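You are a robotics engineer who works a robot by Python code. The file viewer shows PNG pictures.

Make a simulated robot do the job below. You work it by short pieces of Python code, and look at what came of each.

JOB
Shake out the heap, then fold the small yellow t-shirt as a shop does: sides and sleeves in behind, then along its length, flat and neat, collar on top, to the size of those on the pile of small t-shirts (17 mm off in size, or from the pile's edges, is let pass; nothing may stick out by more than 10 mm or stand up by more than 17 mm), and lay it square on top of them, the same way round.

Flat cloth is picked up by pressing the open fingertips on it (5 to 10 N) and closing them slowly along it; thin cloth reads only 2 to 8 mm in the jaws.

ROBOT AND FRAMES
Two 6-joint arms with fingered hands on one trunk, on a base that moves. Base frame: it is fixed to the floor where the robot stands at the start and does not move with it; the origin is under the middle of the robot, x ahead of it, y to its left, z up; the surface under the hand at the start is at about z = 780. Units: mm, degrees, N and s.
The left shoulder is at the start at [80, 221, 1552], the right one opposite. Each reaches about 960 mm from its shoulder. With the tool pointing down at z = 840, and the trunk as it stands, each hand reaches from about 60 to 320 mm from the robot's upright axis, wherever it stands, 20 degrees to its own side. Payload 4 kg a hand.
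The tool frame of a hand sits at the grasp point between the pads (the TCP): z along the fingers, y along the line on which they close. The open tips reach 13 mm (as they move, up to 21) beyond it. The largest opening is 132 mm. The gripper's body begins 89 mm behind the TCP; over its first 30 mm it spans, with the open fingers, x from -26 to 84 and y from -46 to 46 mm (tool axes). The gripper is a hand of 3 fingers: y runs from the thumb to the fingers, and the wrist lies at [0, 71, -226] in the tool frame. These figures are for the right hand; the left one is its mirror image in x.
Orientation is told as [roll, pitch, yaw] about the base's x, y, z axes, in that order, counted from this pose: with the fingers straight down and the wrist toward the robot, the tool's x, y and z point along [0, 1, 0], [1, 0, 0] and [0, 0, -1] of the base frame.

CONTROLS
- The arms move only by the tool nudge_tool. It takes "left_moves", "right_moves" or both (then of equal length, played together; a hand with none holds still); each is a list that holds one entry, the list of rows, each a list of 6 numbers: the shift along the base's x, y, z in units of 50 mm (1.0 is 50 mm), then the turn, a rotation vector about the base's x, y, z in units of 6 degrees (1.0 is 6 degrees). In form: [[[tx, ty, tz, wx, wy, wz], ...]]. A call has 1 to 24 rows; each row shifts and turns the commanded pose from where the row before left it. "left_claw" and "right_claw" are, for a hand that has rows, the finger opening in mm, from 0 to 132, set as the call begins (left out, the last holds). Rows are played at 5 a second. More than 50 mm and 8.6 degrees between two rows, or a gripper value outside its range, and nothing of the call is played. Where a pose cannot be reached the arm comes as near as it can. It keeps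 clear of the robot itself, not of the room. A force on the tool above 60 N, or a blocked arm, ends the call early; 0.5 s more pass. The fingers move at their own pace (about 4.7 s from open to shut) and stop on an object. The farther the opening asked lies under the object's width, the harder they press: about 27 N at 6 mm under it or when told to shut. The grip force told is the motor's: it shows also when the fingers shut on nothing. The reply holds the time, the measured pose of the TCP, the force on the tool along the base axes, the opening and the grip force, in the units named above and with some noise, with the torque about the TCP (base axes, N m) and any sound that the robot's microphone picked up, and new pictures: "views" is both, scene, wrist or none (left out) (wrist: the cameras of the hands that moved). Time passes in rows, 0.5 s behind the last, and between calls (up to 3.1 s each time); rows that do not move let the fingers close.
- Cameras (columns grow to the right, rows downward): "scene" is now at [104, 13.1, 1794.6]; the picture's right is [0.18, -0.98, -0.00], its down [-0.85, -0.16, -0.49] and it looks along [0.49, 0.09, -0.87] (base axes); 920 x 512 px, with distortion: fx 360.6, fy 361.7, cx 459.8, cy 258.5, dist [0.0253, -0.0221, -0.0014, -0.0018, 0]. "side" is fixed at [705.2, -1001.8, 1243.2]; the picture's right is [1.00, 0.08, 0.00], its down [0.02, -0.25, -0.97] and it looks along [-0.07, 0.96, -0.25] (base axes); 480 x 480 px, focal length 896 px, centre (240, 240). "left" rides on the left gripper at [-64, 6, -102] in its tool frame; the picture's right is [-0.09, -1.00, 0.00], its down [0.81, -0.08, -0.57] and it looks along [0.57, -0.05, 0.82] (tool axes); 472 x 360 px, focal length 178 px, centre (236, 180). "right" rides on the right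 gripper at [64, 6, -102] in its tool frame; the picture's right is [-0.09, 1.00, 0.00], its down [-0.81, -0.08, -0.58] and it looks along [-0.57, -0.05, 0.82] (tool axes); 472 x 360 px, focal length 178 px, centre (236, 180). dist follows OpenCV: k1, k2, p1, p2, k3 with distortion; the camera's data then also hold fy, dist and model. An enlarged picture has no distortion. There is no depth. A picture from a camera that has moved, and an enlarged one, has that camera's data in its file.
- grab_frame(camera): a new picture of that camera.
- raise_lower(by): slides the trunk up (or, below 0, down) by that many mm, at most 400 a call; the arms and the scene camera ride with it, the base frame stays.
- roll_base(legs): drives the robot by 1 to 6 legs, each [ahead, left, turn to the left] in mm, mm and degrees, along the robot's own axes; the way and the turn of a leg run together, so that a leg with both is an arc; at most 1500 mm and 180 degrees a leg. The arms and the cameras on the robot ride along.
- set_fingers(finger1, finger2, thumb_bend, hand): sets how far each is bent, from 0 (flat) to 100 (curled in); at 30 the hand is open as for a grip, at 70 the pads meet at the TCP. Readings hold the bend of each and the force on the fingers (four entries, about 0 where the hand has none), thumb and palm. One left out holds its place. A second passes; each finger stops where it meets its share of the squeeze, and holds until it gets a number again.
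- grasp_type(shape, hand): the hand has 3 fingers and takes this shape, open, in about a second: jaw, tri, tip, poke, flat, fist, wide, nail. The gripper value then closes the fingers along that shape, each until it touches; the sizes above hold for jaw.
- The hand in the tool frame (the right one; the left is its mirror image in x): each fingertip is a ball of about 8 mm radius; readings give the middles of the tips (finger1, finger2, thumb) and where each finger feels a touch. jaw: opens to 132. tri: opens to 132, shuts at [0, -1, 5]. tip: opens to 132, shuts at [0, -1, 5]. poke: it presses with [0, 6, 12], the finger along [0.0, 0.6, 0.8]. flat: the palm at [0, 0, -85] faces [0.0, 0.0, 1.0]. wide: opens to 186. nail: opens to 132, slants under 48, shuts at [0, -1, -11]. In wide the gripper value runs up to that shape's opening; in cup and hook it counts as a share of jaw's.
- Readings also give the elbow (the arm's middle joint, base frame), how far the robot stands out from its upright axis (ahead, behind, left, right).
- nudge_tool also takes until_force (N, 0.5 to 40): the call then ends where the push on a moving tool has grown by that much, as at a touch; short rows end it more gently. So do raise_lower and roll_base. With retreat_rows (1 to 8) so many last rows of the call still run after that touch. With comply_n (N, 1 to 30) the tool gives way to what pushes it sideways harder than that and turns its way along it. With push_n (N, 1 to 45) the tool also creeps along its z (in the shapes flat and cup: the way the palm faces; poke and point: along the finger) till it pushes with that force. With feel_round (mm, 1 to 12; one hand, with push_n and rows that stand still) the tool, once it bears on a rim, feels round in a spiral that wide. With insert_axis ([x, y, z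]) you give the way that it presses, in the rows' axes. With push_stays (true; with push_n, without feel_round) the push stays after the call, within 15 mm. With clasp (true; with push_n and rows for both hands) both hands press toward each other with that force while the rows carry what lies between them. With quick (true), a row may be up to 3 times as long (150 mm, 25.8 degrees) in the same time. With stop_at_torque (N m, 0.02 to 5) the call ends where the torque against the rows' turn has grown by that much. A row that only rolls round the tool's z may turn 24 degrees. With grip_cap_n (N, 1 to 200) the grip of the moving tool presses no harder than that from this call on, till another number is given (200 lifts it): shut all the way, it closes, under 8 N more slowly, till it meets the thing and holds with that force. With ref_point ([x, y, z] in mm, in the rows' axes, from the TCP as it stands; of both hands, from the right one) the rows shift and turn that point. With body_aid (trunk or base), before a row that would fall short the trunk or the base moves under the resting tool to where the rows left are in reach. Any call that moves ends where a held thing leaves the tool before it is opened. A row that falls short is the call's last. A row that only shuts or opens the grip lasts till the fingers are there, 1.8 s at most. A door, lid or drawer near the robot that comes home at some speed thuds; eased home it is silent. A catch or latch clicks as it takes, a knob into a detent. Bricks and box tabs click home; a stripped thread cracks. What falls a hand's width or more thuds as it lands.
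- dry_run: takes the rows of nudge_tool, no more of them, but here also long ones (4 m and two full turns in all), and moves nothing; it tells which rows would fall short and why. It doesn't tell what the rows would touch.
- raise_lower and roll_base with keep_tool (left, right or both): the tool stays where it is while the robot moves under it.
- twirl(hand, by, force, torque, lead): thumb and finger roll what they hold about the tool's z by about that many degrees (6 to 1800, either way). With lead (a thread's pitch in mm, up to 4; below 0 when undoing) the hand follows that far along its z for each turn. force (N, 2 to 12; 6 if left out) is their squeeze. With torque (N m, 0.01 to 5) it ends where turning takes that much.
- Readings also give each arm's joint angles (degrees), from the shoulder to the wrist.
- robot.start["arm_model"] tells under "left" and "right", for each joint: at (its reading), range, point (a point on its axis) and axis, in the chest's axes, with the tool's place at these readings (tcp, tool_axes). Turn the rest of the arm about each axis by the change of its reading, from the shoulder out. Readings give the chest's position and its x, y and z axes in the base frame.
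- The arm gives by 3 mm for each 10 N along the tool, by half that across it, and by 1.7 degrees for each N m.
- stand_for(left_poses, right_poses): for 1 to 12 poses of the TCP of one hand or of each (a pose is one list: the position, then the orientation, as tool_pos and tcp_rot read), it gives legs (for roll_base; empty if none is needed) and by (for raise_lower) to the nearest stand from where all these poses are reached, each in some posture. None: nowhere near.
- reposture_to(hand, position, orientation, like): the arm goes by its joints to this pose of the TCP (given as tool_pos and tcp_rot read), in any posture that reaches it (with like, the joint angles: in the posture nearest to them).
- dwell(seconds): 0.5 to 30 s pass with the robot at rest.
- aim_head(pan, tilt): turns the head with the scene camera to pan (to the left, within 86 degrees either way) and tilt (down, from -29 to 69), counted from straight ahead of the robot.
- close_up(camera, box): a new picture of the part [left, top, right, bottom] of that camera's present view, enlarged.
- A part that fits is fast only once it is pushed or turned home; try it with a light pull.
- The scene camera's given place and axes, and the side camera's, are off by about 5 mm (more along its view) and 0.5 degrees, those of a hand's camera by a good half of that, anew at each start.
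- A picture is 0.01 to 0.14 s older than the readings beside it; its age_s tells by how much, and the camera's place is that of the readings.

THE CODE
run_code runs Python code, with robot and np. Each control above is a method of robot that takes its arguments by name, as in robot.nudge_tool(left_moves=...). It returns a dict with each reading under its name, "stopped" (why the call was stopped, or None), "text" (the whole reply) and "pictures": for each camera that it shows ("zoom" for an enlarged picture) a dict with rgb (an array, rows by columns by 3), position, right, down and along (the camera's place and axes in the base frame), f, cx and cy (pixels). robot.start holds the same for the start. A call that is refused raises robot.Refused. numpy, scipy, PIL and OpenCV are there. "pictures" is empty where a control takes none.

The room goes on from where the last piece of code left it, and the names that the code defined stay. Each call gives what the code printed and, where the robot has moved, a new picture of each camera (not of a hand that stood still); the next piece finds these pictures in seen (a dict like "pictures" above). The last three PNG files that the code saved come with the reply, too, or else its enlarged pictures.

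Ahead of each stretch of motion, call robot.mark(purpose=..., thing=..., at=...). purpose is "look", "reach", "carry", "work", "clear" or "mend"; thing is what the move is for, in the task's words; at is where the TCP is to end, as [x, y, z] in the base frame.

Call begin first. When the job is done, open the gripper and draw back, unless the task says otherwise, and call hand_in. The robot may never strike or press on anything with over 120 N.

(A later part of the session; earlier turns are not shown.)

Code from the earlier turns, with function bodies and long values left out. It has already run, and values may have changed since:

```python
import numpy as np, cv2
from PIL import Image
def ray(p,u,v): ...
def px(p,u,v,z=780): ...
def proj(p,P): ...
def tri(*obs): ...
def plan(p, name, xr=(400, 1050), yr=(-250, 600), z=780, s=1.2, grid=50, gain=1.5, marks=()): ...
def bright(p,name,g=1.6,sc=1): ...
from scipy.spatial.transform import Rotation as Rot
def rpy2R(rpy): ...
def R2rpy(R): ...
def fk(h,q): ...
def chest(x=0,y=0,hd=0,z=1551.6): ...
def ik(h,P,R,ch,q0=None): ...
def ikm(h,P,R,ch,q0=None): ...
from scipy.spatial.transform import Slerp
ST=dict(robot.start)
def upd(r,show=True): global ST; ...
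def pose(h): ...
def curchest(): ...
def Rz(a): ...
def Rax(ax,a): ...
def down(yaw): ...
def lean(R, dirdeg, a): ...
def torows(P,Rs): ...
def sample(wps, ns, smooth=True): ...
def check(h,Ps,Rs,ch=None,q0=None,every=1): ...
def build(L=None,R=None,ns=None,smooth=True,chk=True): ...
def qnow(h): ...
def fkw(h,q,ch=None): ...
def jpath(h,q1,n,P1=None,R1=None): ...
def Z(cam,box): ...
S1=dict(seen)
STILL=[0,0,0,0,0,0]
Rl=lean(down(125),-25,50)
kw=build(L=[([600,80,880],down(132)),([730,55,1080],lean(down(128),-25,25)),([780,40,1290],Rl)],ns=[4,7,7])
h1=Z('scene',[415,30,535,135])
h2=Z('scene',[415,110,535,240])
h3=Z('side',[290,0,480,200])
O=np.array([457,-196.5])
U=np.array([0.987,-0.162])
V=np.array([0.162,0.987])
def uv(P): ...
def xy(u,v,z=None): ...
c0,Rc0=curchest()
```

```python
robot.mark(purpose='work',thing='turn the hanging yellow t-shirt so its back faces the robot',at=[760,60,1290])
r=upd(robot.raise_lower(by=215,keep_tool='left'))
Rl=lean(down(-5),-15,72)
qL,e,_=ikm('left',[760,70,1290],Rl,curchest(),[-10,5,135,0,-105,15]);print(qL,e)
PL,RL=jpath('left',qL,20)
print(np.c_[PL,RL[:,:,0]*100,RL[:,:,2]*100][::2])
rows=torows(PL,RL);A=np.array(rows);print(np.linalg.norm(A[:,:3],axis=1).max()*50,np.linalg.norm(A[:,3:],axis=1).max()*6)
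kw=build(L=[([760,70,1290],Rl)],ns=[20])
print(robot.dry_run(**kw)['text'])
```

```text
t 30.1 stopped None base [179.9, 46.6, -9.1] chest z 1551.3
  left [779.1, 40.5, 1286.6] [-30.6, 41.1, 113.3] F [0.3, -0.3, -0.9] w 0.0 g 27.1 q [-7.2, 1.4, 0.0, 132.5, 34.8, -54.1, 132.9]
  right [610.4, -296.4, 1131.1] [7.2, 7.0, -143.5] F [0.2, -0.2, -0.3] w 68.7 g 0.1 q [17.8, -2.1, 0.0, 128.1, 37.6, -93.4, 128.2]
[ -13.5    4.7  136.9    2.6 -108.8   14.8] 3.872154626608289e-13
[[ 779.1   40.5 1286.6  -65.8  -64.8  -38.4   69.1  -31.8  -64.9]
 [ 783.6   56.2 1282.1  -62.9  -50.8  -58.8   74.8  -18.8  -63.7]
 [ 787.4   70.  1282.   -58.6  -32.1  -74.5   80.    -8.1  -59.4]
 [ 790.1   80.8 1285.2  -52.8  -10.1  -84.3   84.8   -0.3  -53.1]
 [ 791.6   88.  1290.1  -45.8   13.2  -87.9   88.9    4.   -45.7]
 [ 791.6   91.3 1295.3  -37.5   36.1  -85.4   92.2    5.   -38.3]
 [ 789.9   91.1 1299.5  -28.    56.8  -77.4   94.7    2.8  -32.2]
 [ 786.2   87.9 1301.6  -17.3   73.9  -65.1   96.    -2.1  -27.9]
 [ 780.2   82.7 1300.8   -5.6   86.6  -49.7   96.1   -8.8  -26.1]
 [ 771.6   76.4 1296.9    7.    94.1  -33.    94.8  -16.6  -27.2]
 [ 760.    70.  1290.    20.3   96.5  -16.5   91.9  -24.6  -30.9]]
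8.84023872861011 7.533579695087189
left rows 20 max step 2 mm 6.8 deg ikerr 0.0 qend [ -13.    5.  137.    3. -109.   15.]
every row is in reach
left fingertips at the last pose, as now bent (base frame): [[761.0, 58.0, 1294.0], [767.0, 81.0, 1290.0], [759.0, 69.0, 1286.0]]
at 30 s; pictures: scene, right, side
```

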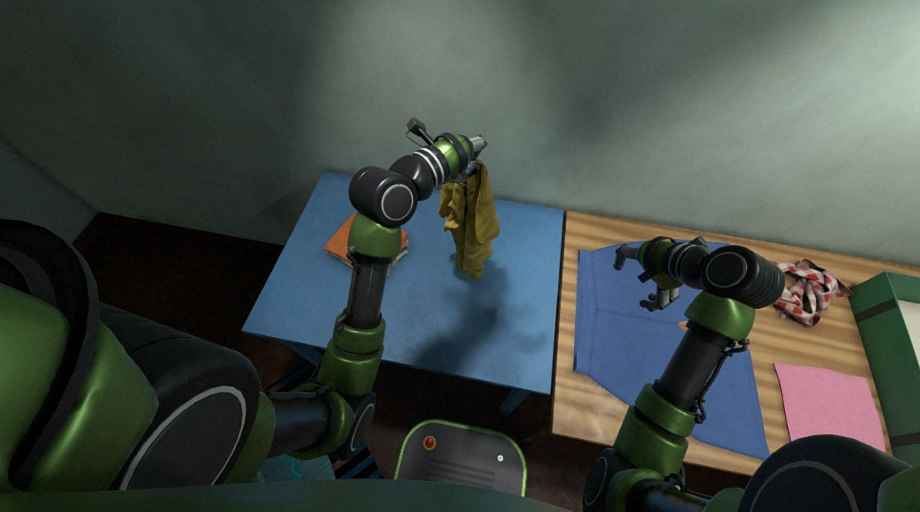

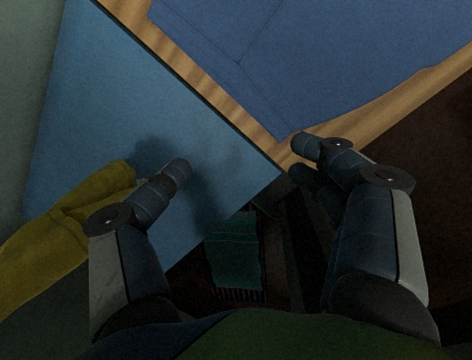

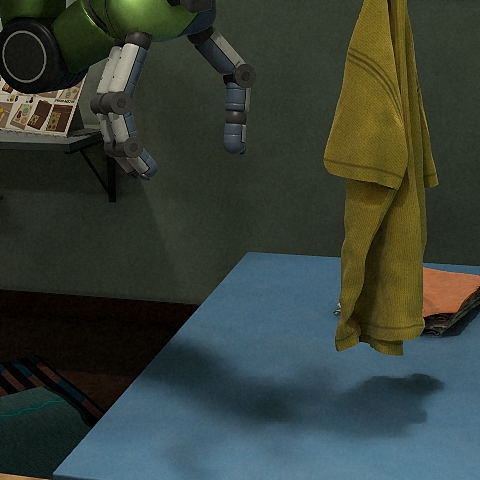

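```python
ch=curchest()
def Rxz(az,inc,lam):
    # tool x at azimuth az, inclined by inc; lam = turn about tool x
    x=np.array([np.cos(np.radians(az))*np.cos(np.radians(inc)),np.sin(np.radians(az))*np.cos(np.radians(inc)),np.sin(np.radians(inc))])
    z=np.array([0,0,-1.])+x[2]*x; z/=np.linalg.norm(z); y=np.cross(z,x)
    return Rax(x,lam)@np.c_[x,y,z]
for az in (200,180,160,140,120,100):
    res=[]
    for inc in (-15,-30,-45):
        ok=[]
        for lam in range(-80,81,20):
            q,e,_=ik('left',[790,80,1285],Rxz(az,inc,lam),ch,[-5,5,130,30,-90,(az-90)])
            if e<0.5 and q[4]>-111 and q[2]<143: ok.append(lam)
        res.append((inc,ok))
    print(az,res)
print(Rxz(224,-22,45)[:,2],Rxz(224,-22,-45)[:,2],Rxz(80,-10,-70)[:,2])
```

```text
200 [(-15, [0, 20, 40, 60, 80]), (-30, [-20, 0, 20, 40, 60, 80]), (-45, [-60, -40, -20, 0, 20, 40, 60, 80])]
180 [(-15, [20, 40, 60, 80]), (-30, [-20, 0, 20, 40, 60, 80]), (-45, [-80, -60, -40, -20, 0, 20, 40, 60])]
160 [(-15, []), (-30, [-80, -60, 20, 40]), (-45, [-80, -60, -40, -20, 0, 20, 40])]
140 [(-15, [-80]), (-30, [-80, -60]), (-45, [-80, -60, -40, -20])]
120 [(-15, [-80]), (-30, [-80, -60]), (-45, [-80, -60, -40])]
100 [(-15, [-80]), (-30, [-80, -60]), (-45, [-80, -60])]
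[ 0.7 -0.3 -0.7] [-0.3  0.7 -0.7] [ 0.9 -0.2 -0.3]
at 30 s; pictures: none, as the robot has not moved
```

```python
kw=build(L=[([785,60,1286],Rxz(178,-30,0)),([780,70,1285],Rxz(152,-38,-42)),([770,70,1282],Rxz(120,-25,-68)),([760,70,1275],Rxz(84,-10,-72))],ns=[8,7,6,3+0])
A=np.array(kw['left_moves'][0]);print(np.linalg.norm(A[:,3:],axis=1)*6)
Ps,Rs=sample([pose('left'),([785,60,1286],Rxz(178,-30,0)),([780,70,1285],Rxz(152,-38,-42)),([770,70,1282],Rxz(120,-25,-68)),([760,70,1275],Rxz(84,-10,-72))],[7,6,5,5])
rows=torows(Ps,Rs);print(np.linalg.norm(np.array(rows)[:,3:],axis=1)*6)
t=robot.dry_run(left_moves=[rows])['text'];print(t)
if t.startswith('every') and (np.linalg.norm(np.array(rows)[:,3:],axis=1)*6).max()<8.6:
    r=upd(robot.nudge_tool(left_moves=[rows]))
```

```text
left rows 24 max step 5 mm 12.7 deg ikerr 0.0 qend [ -17.    3.  135.   -2. -105.   21.]
[ 6.   6.   6.   6.   6.   6.   6.   6.   5.1  5.1  5.1  5.1  5.1  5.1  5.1  5.2  5.2  5.2  5.2  5.2  5.2 12.7 12.7 12.7]
[6.9 6.9 6.9 6.9 6.9 6.9 6.9 5.9 5.9 5.9 5.9 5.9 5.9 6.3 6.3 6.3 6.3 6.3 7.6 7.6 7.6 7.6 7.6]
every row is in reach
left fingertips at the last pose, as now bent (base frame): [[763.0, 58.0, 1279.0], [766.0, 81.0, 1274.0], [760.0, 69.0, 1271.0]]
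t 35.3 stopped None base [179.9, 46.6, -9.1] chest z 1551.2
  left [759.6, 70.5, 1275.4] [-28.6, -69.2, 21.2] F [0.2, -0.2, 0.6] w 0.0 g 26.9 q [-17.4, 2.8, 0.0, 136.4, -2.8, -106.3, 21.6]
  right [610.6, -296.3, 1131.7] [7.2, 7.0, -143.5] F [0.2, -0.2, -0.4] w 68.7 g 0.1 q [17.8, -2.0, 0.0, 128.2, 37.6, -93.5, 128.3]
at 35 s; pictures: scene, left, side
```

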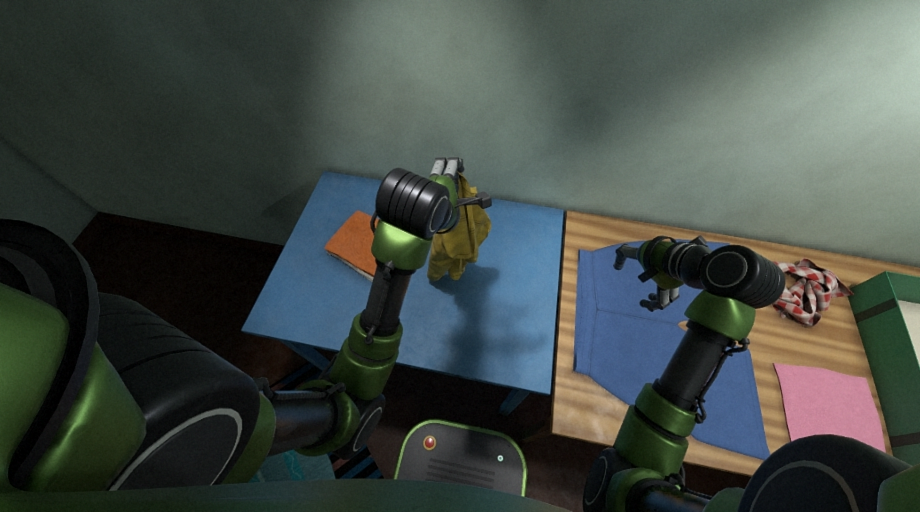

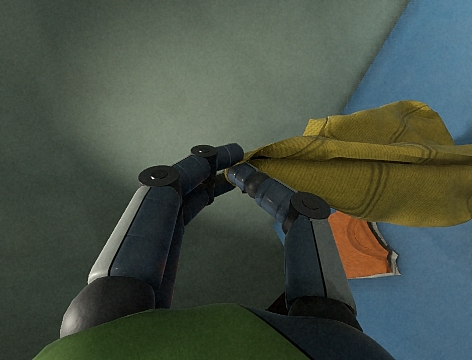

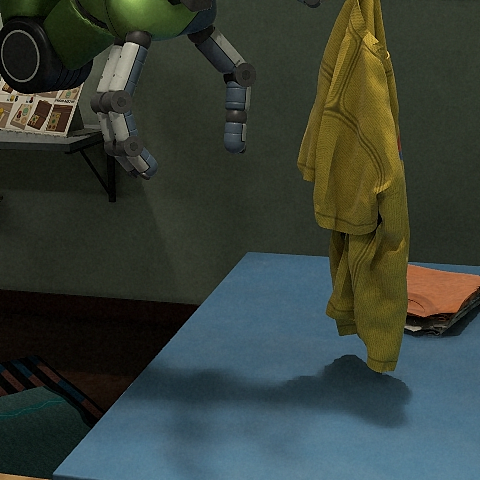

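```python
g1=Z('side',[280,0,430,150]); g2=Z('side',[270,100,440,270]); g3=Z('scene',[420,160,520,290]); g4=Z('left',[230,70,472,250])
bright(g1,'a.png',2.2,1.8);bright(g4,'b.png',2.2,2.2);bright(g3,'c.png',2.4,1.5)
```

```text
at 36 s; pictures: a.png, b.png, c.png
```

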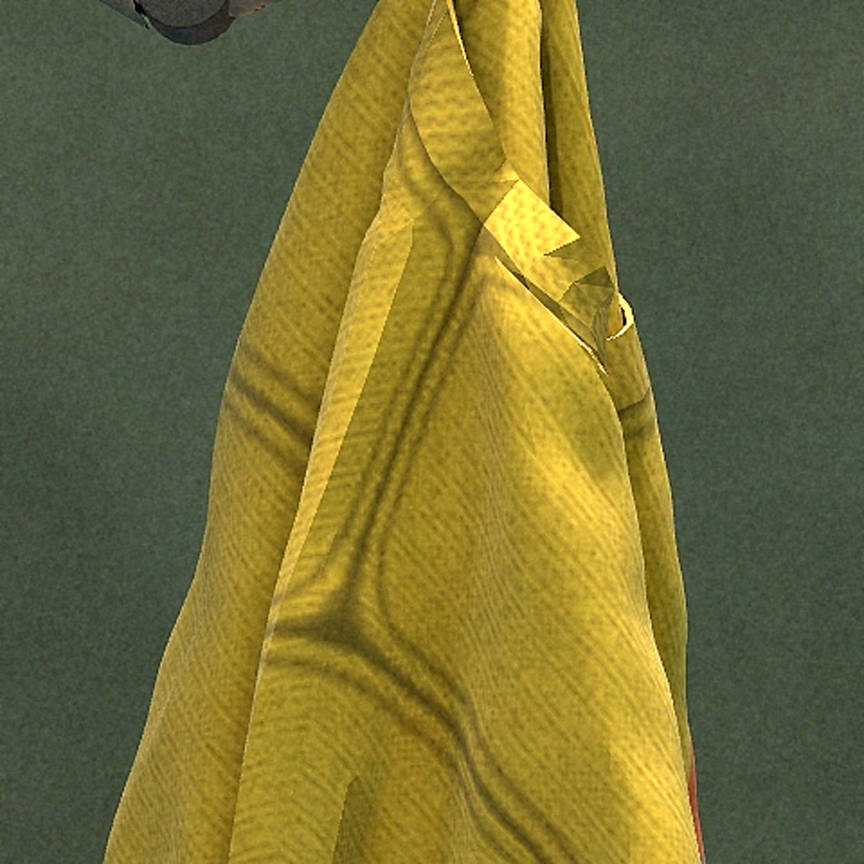

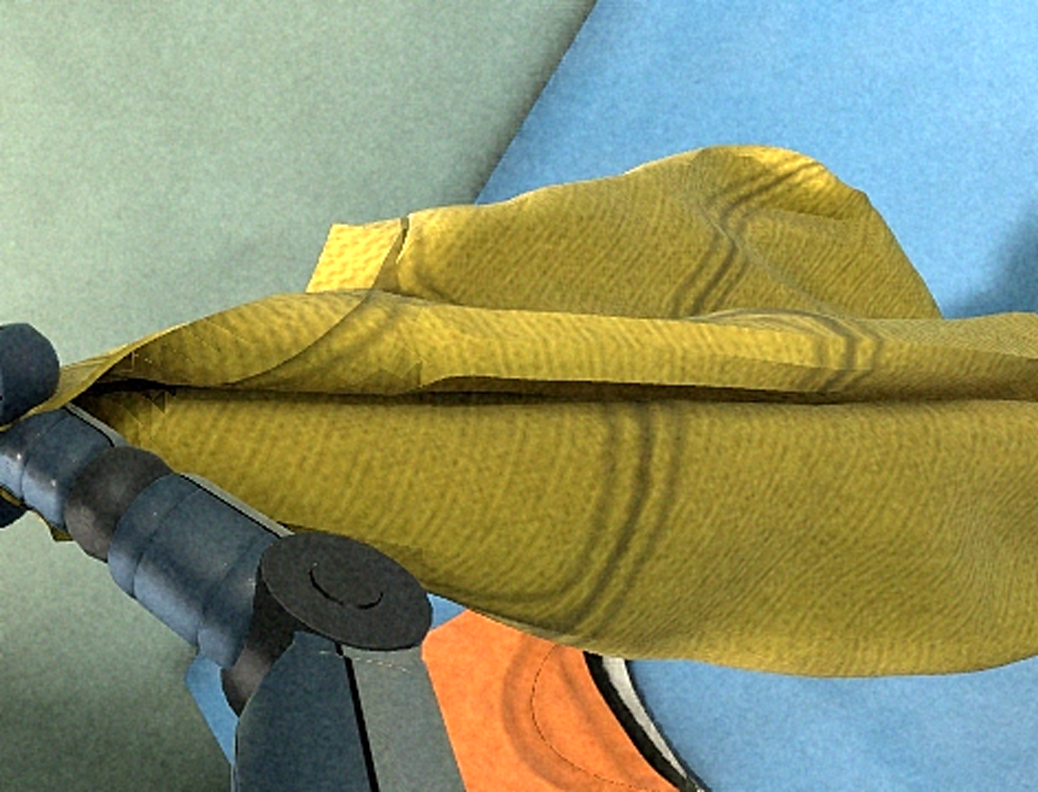

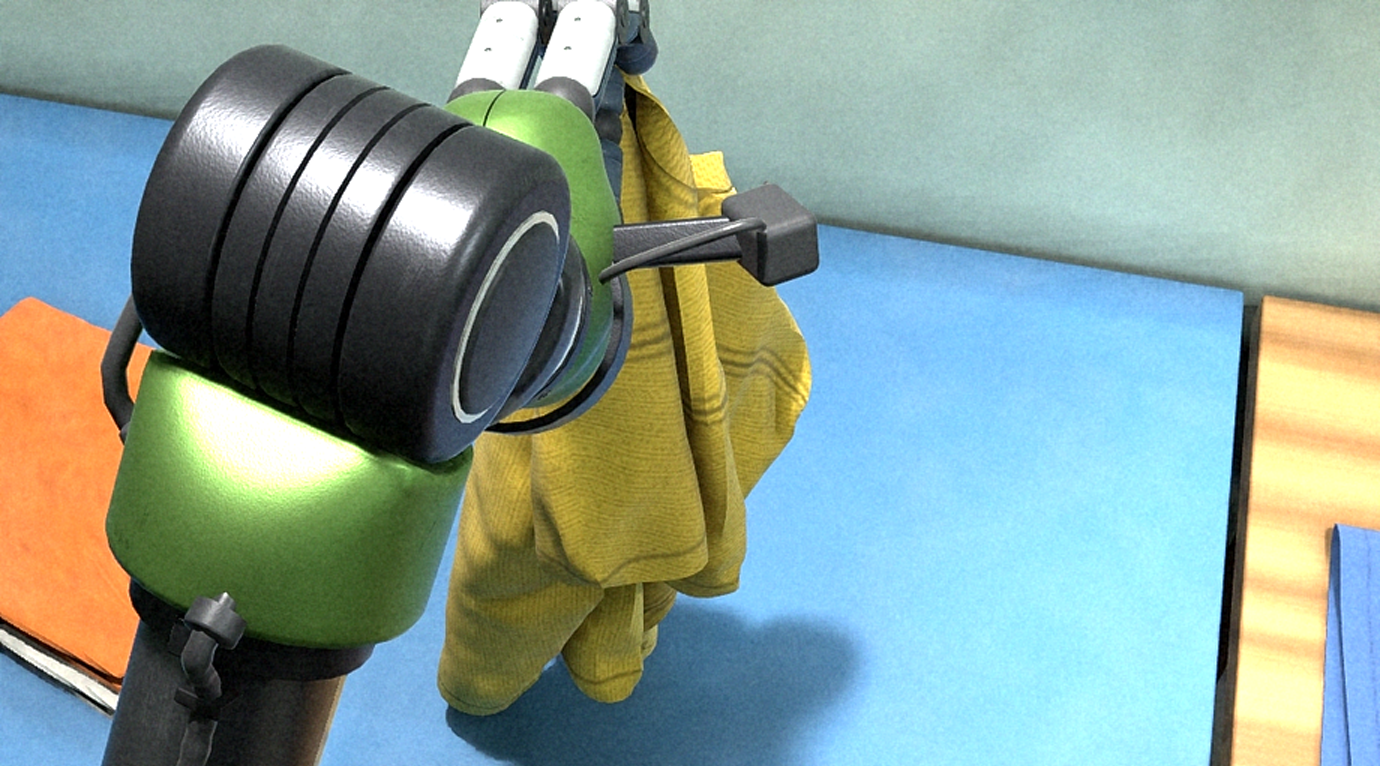

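```python
def T(*o):
    X,e=tri(*[(p,u/s,v/s) for p,s,u,v in o]); return X,np.round(e,1)
print('junction',T((g1,1.8,345,632),(g4,2.2,815,322)),T((g1,1.8,345,632),(g3,1.5,722,398)))
print('ridge near',T((g1,1.8,268,635),(g4,2.2,850,360)),T((g1,1.8,268,635),(g3,1.5,700,415)))
print('collar tip',T((g1,1.8,578,237),(g4,2.2,333,225)),T((g1,1.8,578,237),(g3,1.5,722,152)))
print('neck seam',T((g1,1.8,484,222),(g4,2.2,375,290)))
print('front armhole',T((g1,1.8,470,740),(g4,2.2,690,305)),T((g1,1.8,590,860),(g4,2.2,735,235)))
print('B seam edge',T((g1,1.8,228,388),(g4,2.2,640,470)),T((g1,1.8,305,445),(g4,2.2,645,405)))
# consistency: left fingertips in the cameras
def tips(h):
    P,R=pose(h); return np.array([P+R@np.array(t) for t in ST[h+'_fingertips']])
print(tips('right'),proj(seen['side'],tips('right')))
zz=Z('side',[100,90,280,200]); 
im=np.clip(zz['rgb']*2.0,0,255).astype(np.uint8).copy()
for p in proj(zz,tips('right')): cv2.circle(im,tuple(np.round(p).astype(int)),int(8*zz['f']/760),(255,0,255),1)
Image.fromarray(cv2.resize(im,None,fx=2,fy=2)).save('a.png')
```

```text
junction (array([ 740. ,   26.5, 1130. ]), array([0.5, 0.5])) (array([ 739.3,   20.6, 1130.4]), array([0.1, 0.1]))
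ridge near (array([ 728.3,   30.9, 1130. ]), array([4., 4.])) (array([ 727.2,   28.6, 1130.7]), array([3.2, 3.2]))
collar tip (array([ 784.1,   31. , 1207.7]), array([2.4, 2.4])) (array([ 785.2,   24.2, 1209. ]), array([4.3, 4.3]))
neck seam (array([ 766.2,   39. , 1209.7]), array([1.9, 1.9]))
front armhole (array([ 768.1,   30.2, 1109.9]), array([3.5, 3.5])) (array([ 786.4,   12.8, 1086.3]), array([2., 2.]))
B seam edge (array([ 721.8,   53.6, 1178.3]), array([6.7, 6.7])) (array([ 735.1,   45.9, 1166.7]), array([4.3, 4.3]))
[[ 584.3 -331.4 1122.8]
 [ 569.3 -311.8 1120.1]
 [ 645.9 -271.7 1132.6]] [[150.1 169.2]
 [135.8 167.9]
 [236.6 145.7]]
at 36 s; pictures: a.png
```

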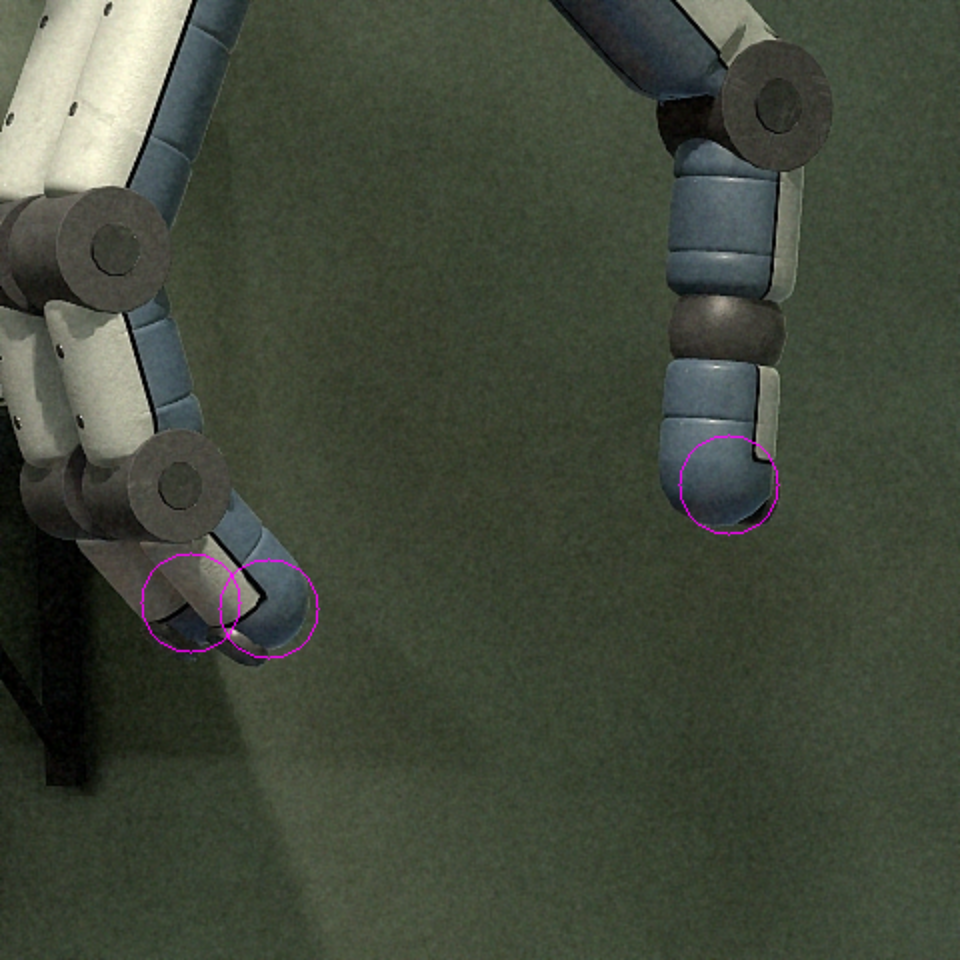

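```python
def Rzy(z,y):
    z=np.array(z,float);z/=np.linalg.norm(z);y=np.array(y,float);y=y-z*(y@z);y/=np.linalg.norm(y);return np.c_[np.cross(y,z),y,z]
def dirv(az,el=0): return np.array([np.cos(np.radians(az))*np.cos(np.radians(el)),np.sin(np.radians(az))*np.cos(np.radians(el)),np.sin(np.radians(el))])
def run(kw,show=True,**k):
    t=robot.dry_run(**{a:b for a,b in kw.items()})['text']
    if not t.startswith('every'):
        print('NOT RUN:',t); raise RuntimeError('unreachable')
    return upd(robot.nudge_tool(**kw,**k),show)
RA=Rzy(dirv(75,-12),dirv(165))
JA=np.array([740,24,1130.])
robot.mark(purpose='reach',thing='right shoulder of the yellow t-shirt',at=[742,36,1128])
kw=build(R=[(JA-45*RA[:,2],RA)],ns=[13])
r=run(kw,right_claw=44)
```

```text
right rows 13 max step 23 mm 7.3 deg ikerr 34.0 qend [ -4.   0.  91.  88. -39. 172.]
NOT RUN: right hand would fall short: row 8, 9, 10, 11, 12, 13 (row 8: joint 6 at its end (1 is at the shoulder); short by 13.0 mm and 4.0 degrees; another posture of the arm reaches the last pose; with body_aid the robot looks for a place from which the rows are in reach)
right fingertips at the last pose, as now bent (base frame): [[687.0, -4.0, 1127.0], [688.0, 1.0, 1150.0], [770.0, -25.0, 1139.0]]
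Traceback (most recent call last):
  File "code22", line 14, in <module>
    r=run(kw,right_claw=44)
  File "code22", line 8, in run
    print('NOT RUN:',t); raise RuntimeError('unreachable')
                         ^^^^^^^^^^^^^^^^^^^^^^^^^^^^^^^^^
RuntimeError: unreachable
at 36 s; pictures: scene, side
```

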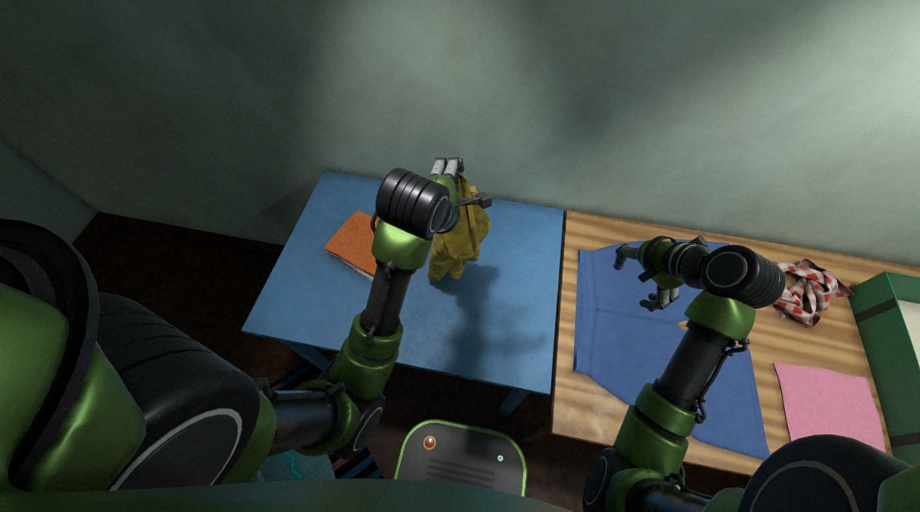

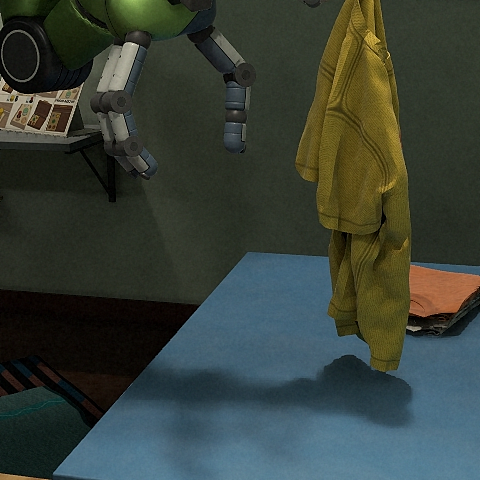

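```python
ch=curchest()
for az in (75,90):
  for el in (0,-20,-40):
    out=[]
    for ro in (-40,-20,0,20,40):
        R=Rzy(dirv(az,el),dirv(az+90)); R=Rax(R[:,2],ro)@R
        q,e,_=ik('right',JA+10*R[:,2],R,ch,[0,0,95,70,-40,150])
        out.append('%d: e%.0f %s'%(ro,e,np.round(q[3:]).astype(int)))
    print(az,el,out)
```

```text
75 0 ['-40: e0 [132 -52 110]', '-20: e0 [119 -39 137]', '0: e5 [ 97 -32 172]', '20: e54 [109 -30 172]', '40: e101 [123 -22 172]']
75 -20 ['-40: e0 [ 97 -43 133]', '-20: e0 [ 75 -36 168]', '0: e46 [ 82 -32 172]', '20: e94 [ 95 -25 172]', '40: e137 [113  -7 172]']
75 -40 ['-40: e0 [ 60 -47 158]', '-20: e32 [ 56 -43 172]', '0: e85 [ 66 -36 172]', '20: e134 [ 79 -24 172]', '40: e51 [164  81  91]']
90 0 ['-40: e0 [124 -68 120]', '-20: e0 [112 -56 145]', '0: e5 [ 96 -51 172]', '20: e59 [102 -55 172]', '40: e83 [ 96 -68 172]']
90 -20 ['-40: e0 [ 98 -61 133]', '-20: e0 [ 82 -53 161]', '0: e35 [ 79 -51 172]', '20: e90 [ 87 -50 172]', '40: e119 [ 82 -63 172]']
90 -40 ['-40: e0 [ 71 -62 147]', '-20: e4 [ 56 -57 172]', '0: e62 [ 62 -54 172]', '20: e119 [ 70 -49 172]', '40: e173 [ 81 -40 172]']
at 36 s; pictures: none, as the robot has not moved
```

```python
RA=Rzy(dirv(76,-8),dirv(166)); RA=Rax(RA[:,2],-22)@RA
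print(RA.round(2).tolist())
kw=build(R=[(JA-42*RA[:,2],RA)],ns=[13])
r=run(kw,right_claw=44)
g5=Z('side',[270,30,420,180])
bright(g5,'a.png',2,1.6); bright(robot.grab_frame(camera='right')['pictures']['right'],'b.png',2,2.2)
```

```text
[[0.33, -0.91, 0.24], [-0.22, 0.17, 0.96], [-0.92, -0.37, -0.14]]
right rows 13 max step 23 mm 6.8 deg ikerr 0.0 qend [ -4.   2.  88. 101. -45. 150.]
t 40.3 stopped None base [179.9, 46.6, -9.1] chest z 1551.2
  left [759.6, 70.5, 1275.9] [-28.7, -69.2, 21.5] F [-0.2, -0.4, 0.4] w 0.0 g 27.1 q [-17.5, 2.8, 0.0, 136.5, -2.9, -106.4, 21.8]
  right [729.0, -15.9, 1135.9] [-81.4, 21.9, 169.2] F [0.3, -0.6, 1.1] w 43.7 g 0.1 q [-3.8, 0.8, 0.0, 89.7, 100.6, -44.5, 150.5]
at 40 s; pictures: scene, right, side, a.png, b.png
```

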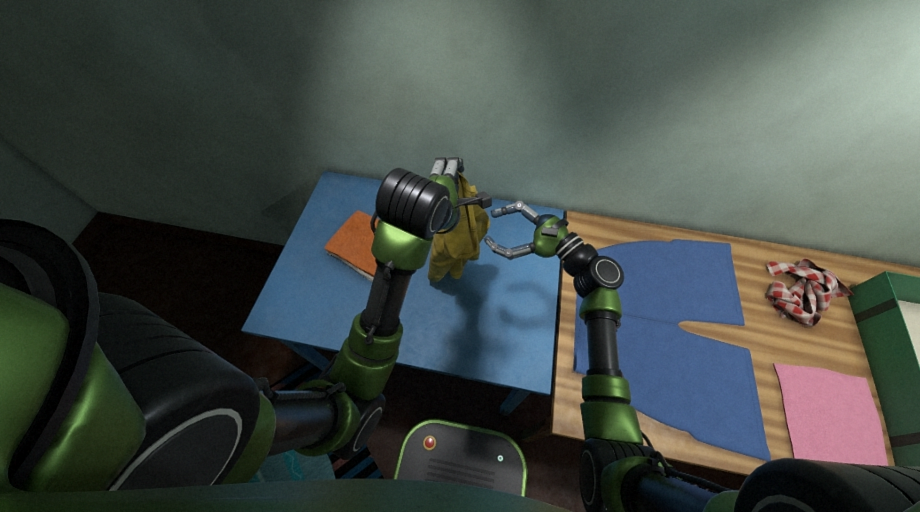

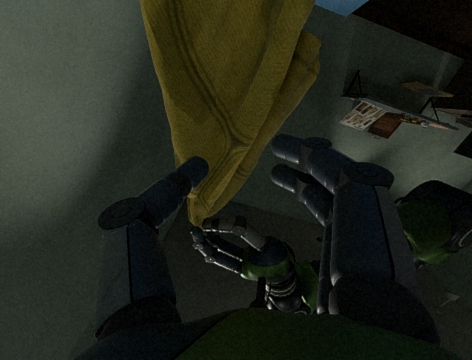

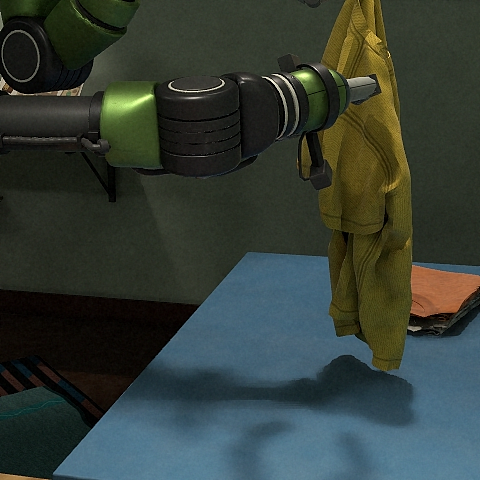

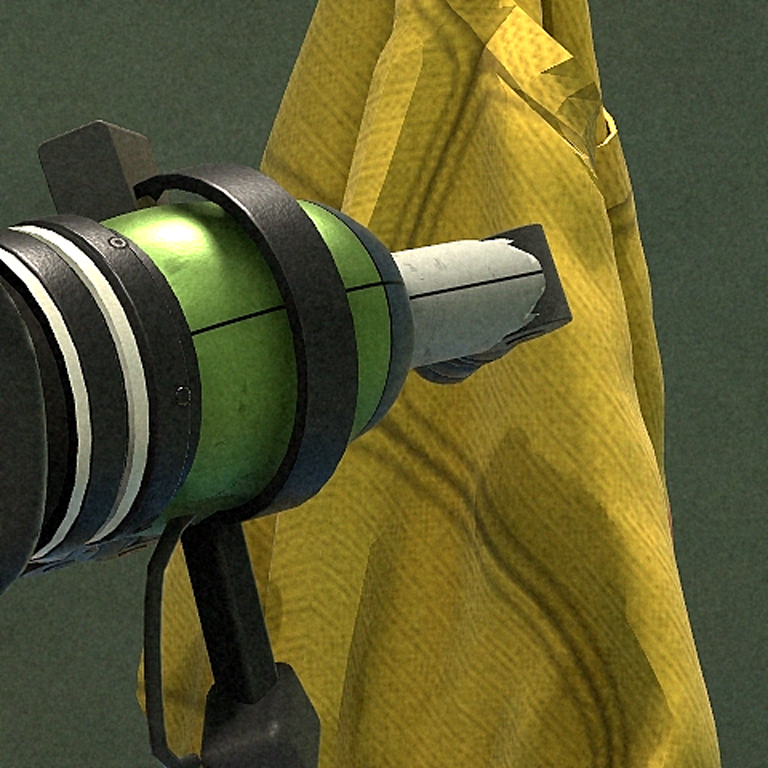

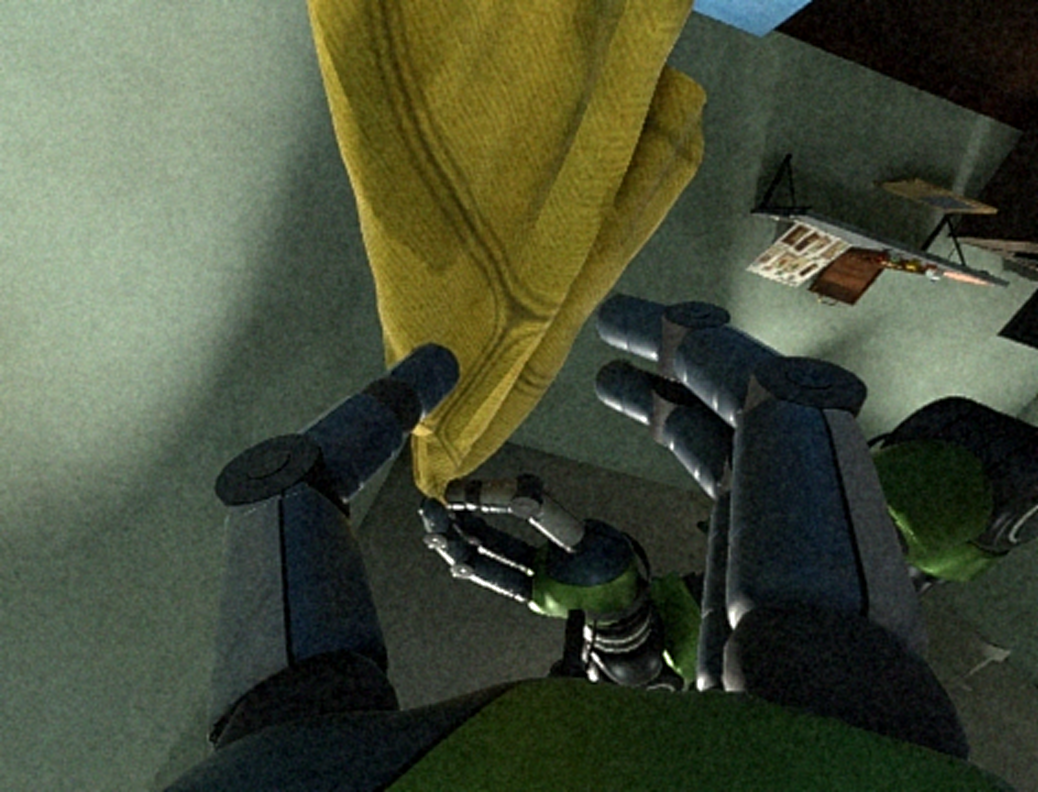

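```python
pr=seen['right']
J2,e=T((g1,1.8,345,632),(pr,2.2,512,318));print(J2,e)
print(T((g1,1.8,268,635),(pr,2.2,555,318)))
P,R=pose('right');print('junction in tool frame',R.T@(J2-P))
tgt=J2+10*RA[:,2]+2*RA[:,1]
kw=build(R=[(tgt,RA)],ns=[4])
r=run(kw,views='wrist')
bright(r['pictures']['right'],'a.png',2.2,2)
r=upd(robot.nudge_tool(right_moves=[[STILL]*6],right_claw=0))
bright(Z('right',[170,90,310,220]),'b.png',2.6,2)
bright(Z('left',[230,70,472,250]),'c.png',2,2)
```

```text
[ 740.3   21.  1130.2] [0.9 0.9]
(array([ 725.4,   36.1, 1128. ]), array([0.7, 0.7]))
junction in tool frame [ 1.1 -1.7 39. ]
right rows 4 max step 12 mm 0.0 deg ikerr 0.0 qend [-11.   3.  85. 104. -38. 146.]
t 41.7 stopped None base [179.9, 46.6, -9.1] chest z 1551.2
  left [759.7, 70.7, 1275.8] [-28.8, -69.2, 21.5] F [-0.1, -0.2, 0.4] w 0.0 g 27.0 q [-17.5, 2.8, 0.0, 136.5, -2.9, -106.4, 21.8]
  right [740.9, 31.0, 1127.8] [-81.4, 21.8, 169.2] F [0.4, -0.8, 1.2] w 43.7 g 0.0 q [-10.7, 2.6, 0.0, 86.3, 104.1, -38.1, 145.9]
t 45.6 stopped None base [179.9, 46.6, -9.1] chest z 1551.2
  left [759.6, 70.6, 1275.8] [-28.7, -69.2, 21.5] F [-0.4, -0.3, 0.4] w 0.0 g 26.7 q [-17.5, 2.8, 0.0, 136.5, -2.9, -106.4, 21.8]
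  right [740.8, 30.8, 1128.0] [-81.4, 21.9, 169.2] F [0.4, -1.0, 1.3] w 0.0 g 27.0 q [-10.7, 2.6, 0.0, 86.3, 104.1, -38.1, 145.9]
at 46 s; pictures: scene, right, side, a.png, b.png, c.png
```

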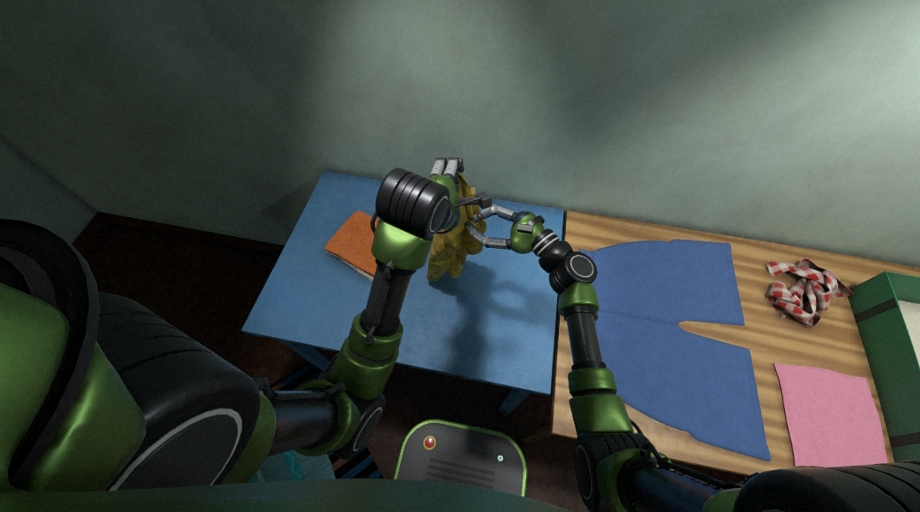

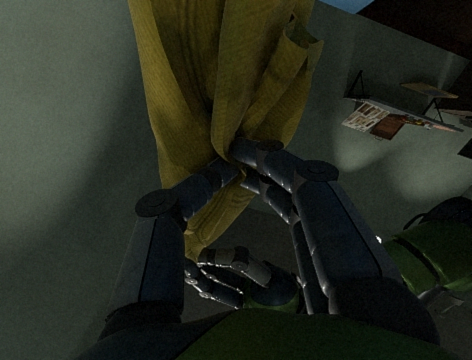

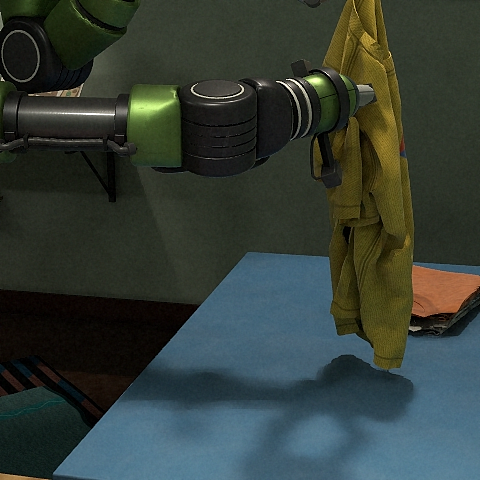

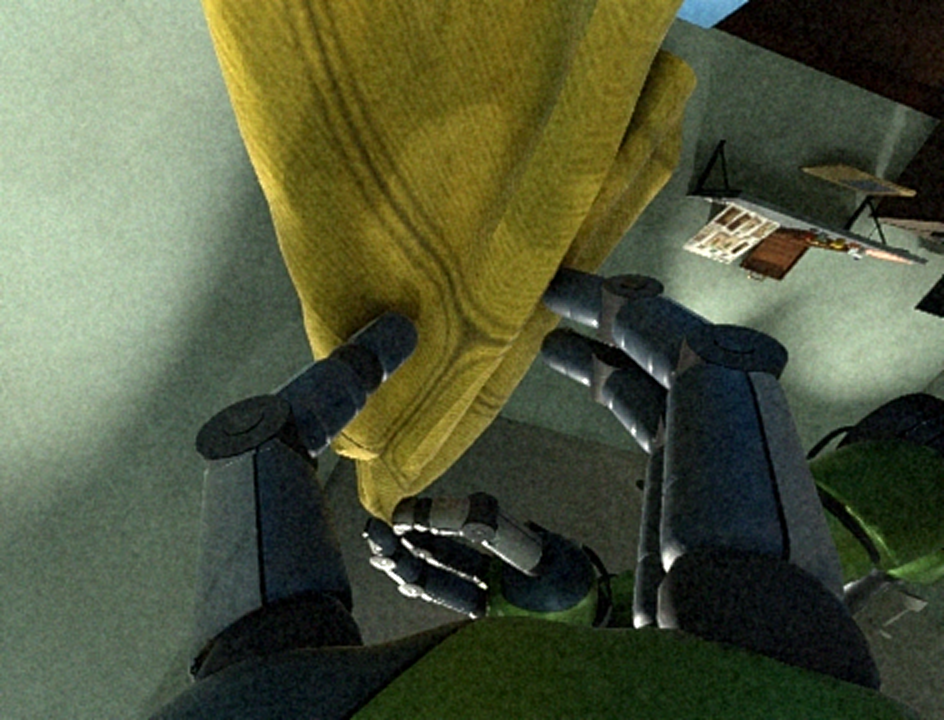

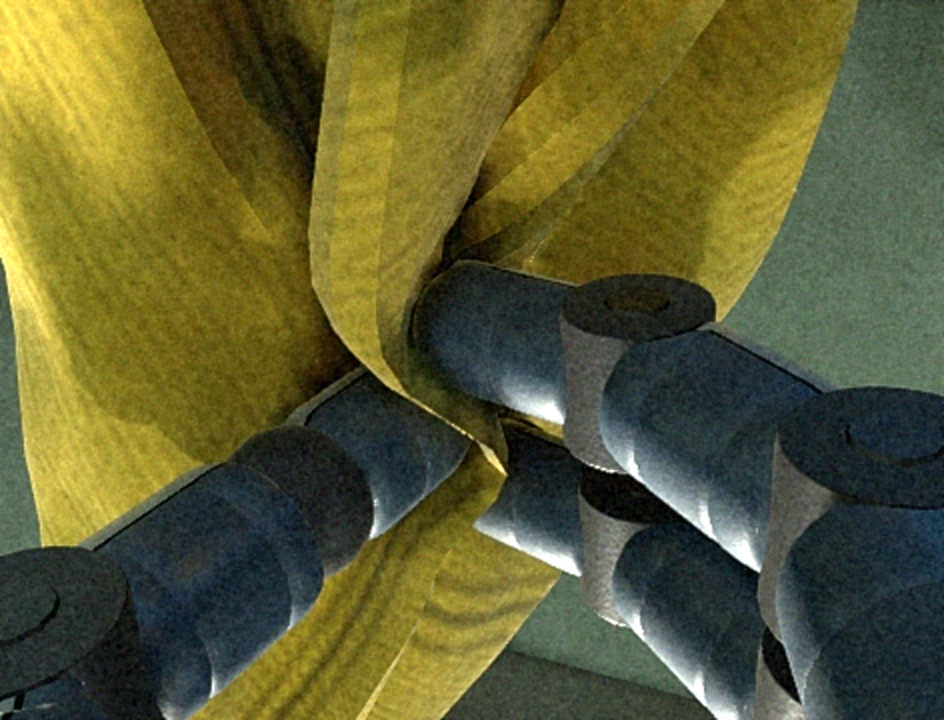

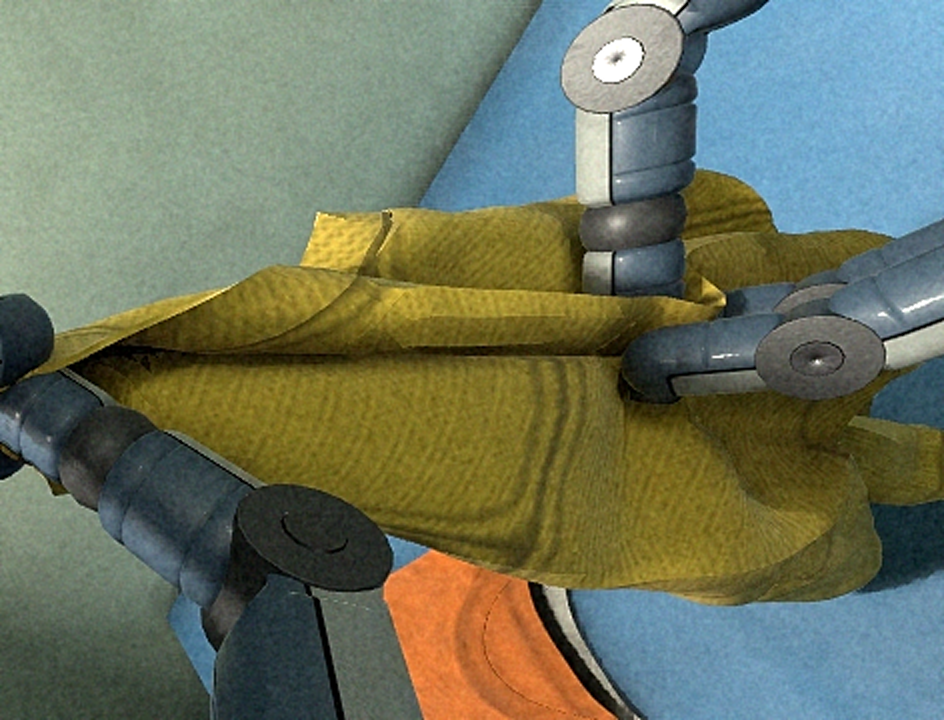

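```python
ch=curchest()
for yaw,ld,ln in [(-150,60,40),(-145,60,45),(-140,50,45),(-150,40,45)]:
    R=lean(down(yaw),ld,ln); q,e,pts=ik('right',[750,-72,1290],R,ch,[0,0,120,60,-70,150]); print(yaw,ld,ln,q,round(e,1),R[:,0].round(2).tolist(),pts[4])
RB=lean(down(-145),60,45)
Lp=pose('left')[0]
kw=build(R=[([742,-25,1170],Slerp([0,1],Rot.from_matrix([RA,RB]))(0.4).as_matrix()),([748,-68,1275],RB)],ns=[5,6])
robot.mark(purpose='work',thing='spread the shoulders of the yellow t-shirt',at=[748,-68,1275])
r=run(kw)
bright(Z('scene',[400,130,560,300]),'a.png',2.2,1.5)
```

```text
-150 60 40 [ -4.   16.  120.4  46.9 -72.4 168.2] 0.0 [0.56, -0.76, -0.32] [ 623.4 -220.5 1423.3]
-145 60 45 [ -2.   14.  119.2  55.8 -68.6 160.2] 0.0 [0.64, -0.71, -0.3] [ 621.7 -234.4 1404.1]
-140 50 45 [ -3.2  11.6 121.9  55.5 -66.  150.2] 0.0 [0.68, -0.73, -0.12] [ 606.4 -224.  1400.1]
-150 40 45 [ -7.2   8.2 126.6  41.9 -59.3 158.7] 0.0 [0.54, -0.83, -0.12] [ 582.2 -196.8 1400.1]
right rows 11 max step 23 mm 5.3 deg ikerr 0.0 qend [ -3.  12. 119.  56. -67. 158.]
t 48.4 stopped None base [179.9, 46.6, -9.1] chest z 1551.2
  left [759.5, 70.5, 1275.9] [-28.8, -69.2, 21.5] F [-0.3, -0.4, 0.8] w 0.0 g 27.0 q [-17.5, 2.8, 0.0, 136.6, -2.9, -106.4, 21.8]
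  right [748.6, -68.8, 1275.0] [-23.0, 39.6, -153.8] F [0.6, 0.1, -0.3] w 0.0 g 27.2 q [-2.5, 11.9, 0.0, 119.8, 55.5, -67.2, 159.2]
at 49 s; pictures: scene, right, side, a.png
```

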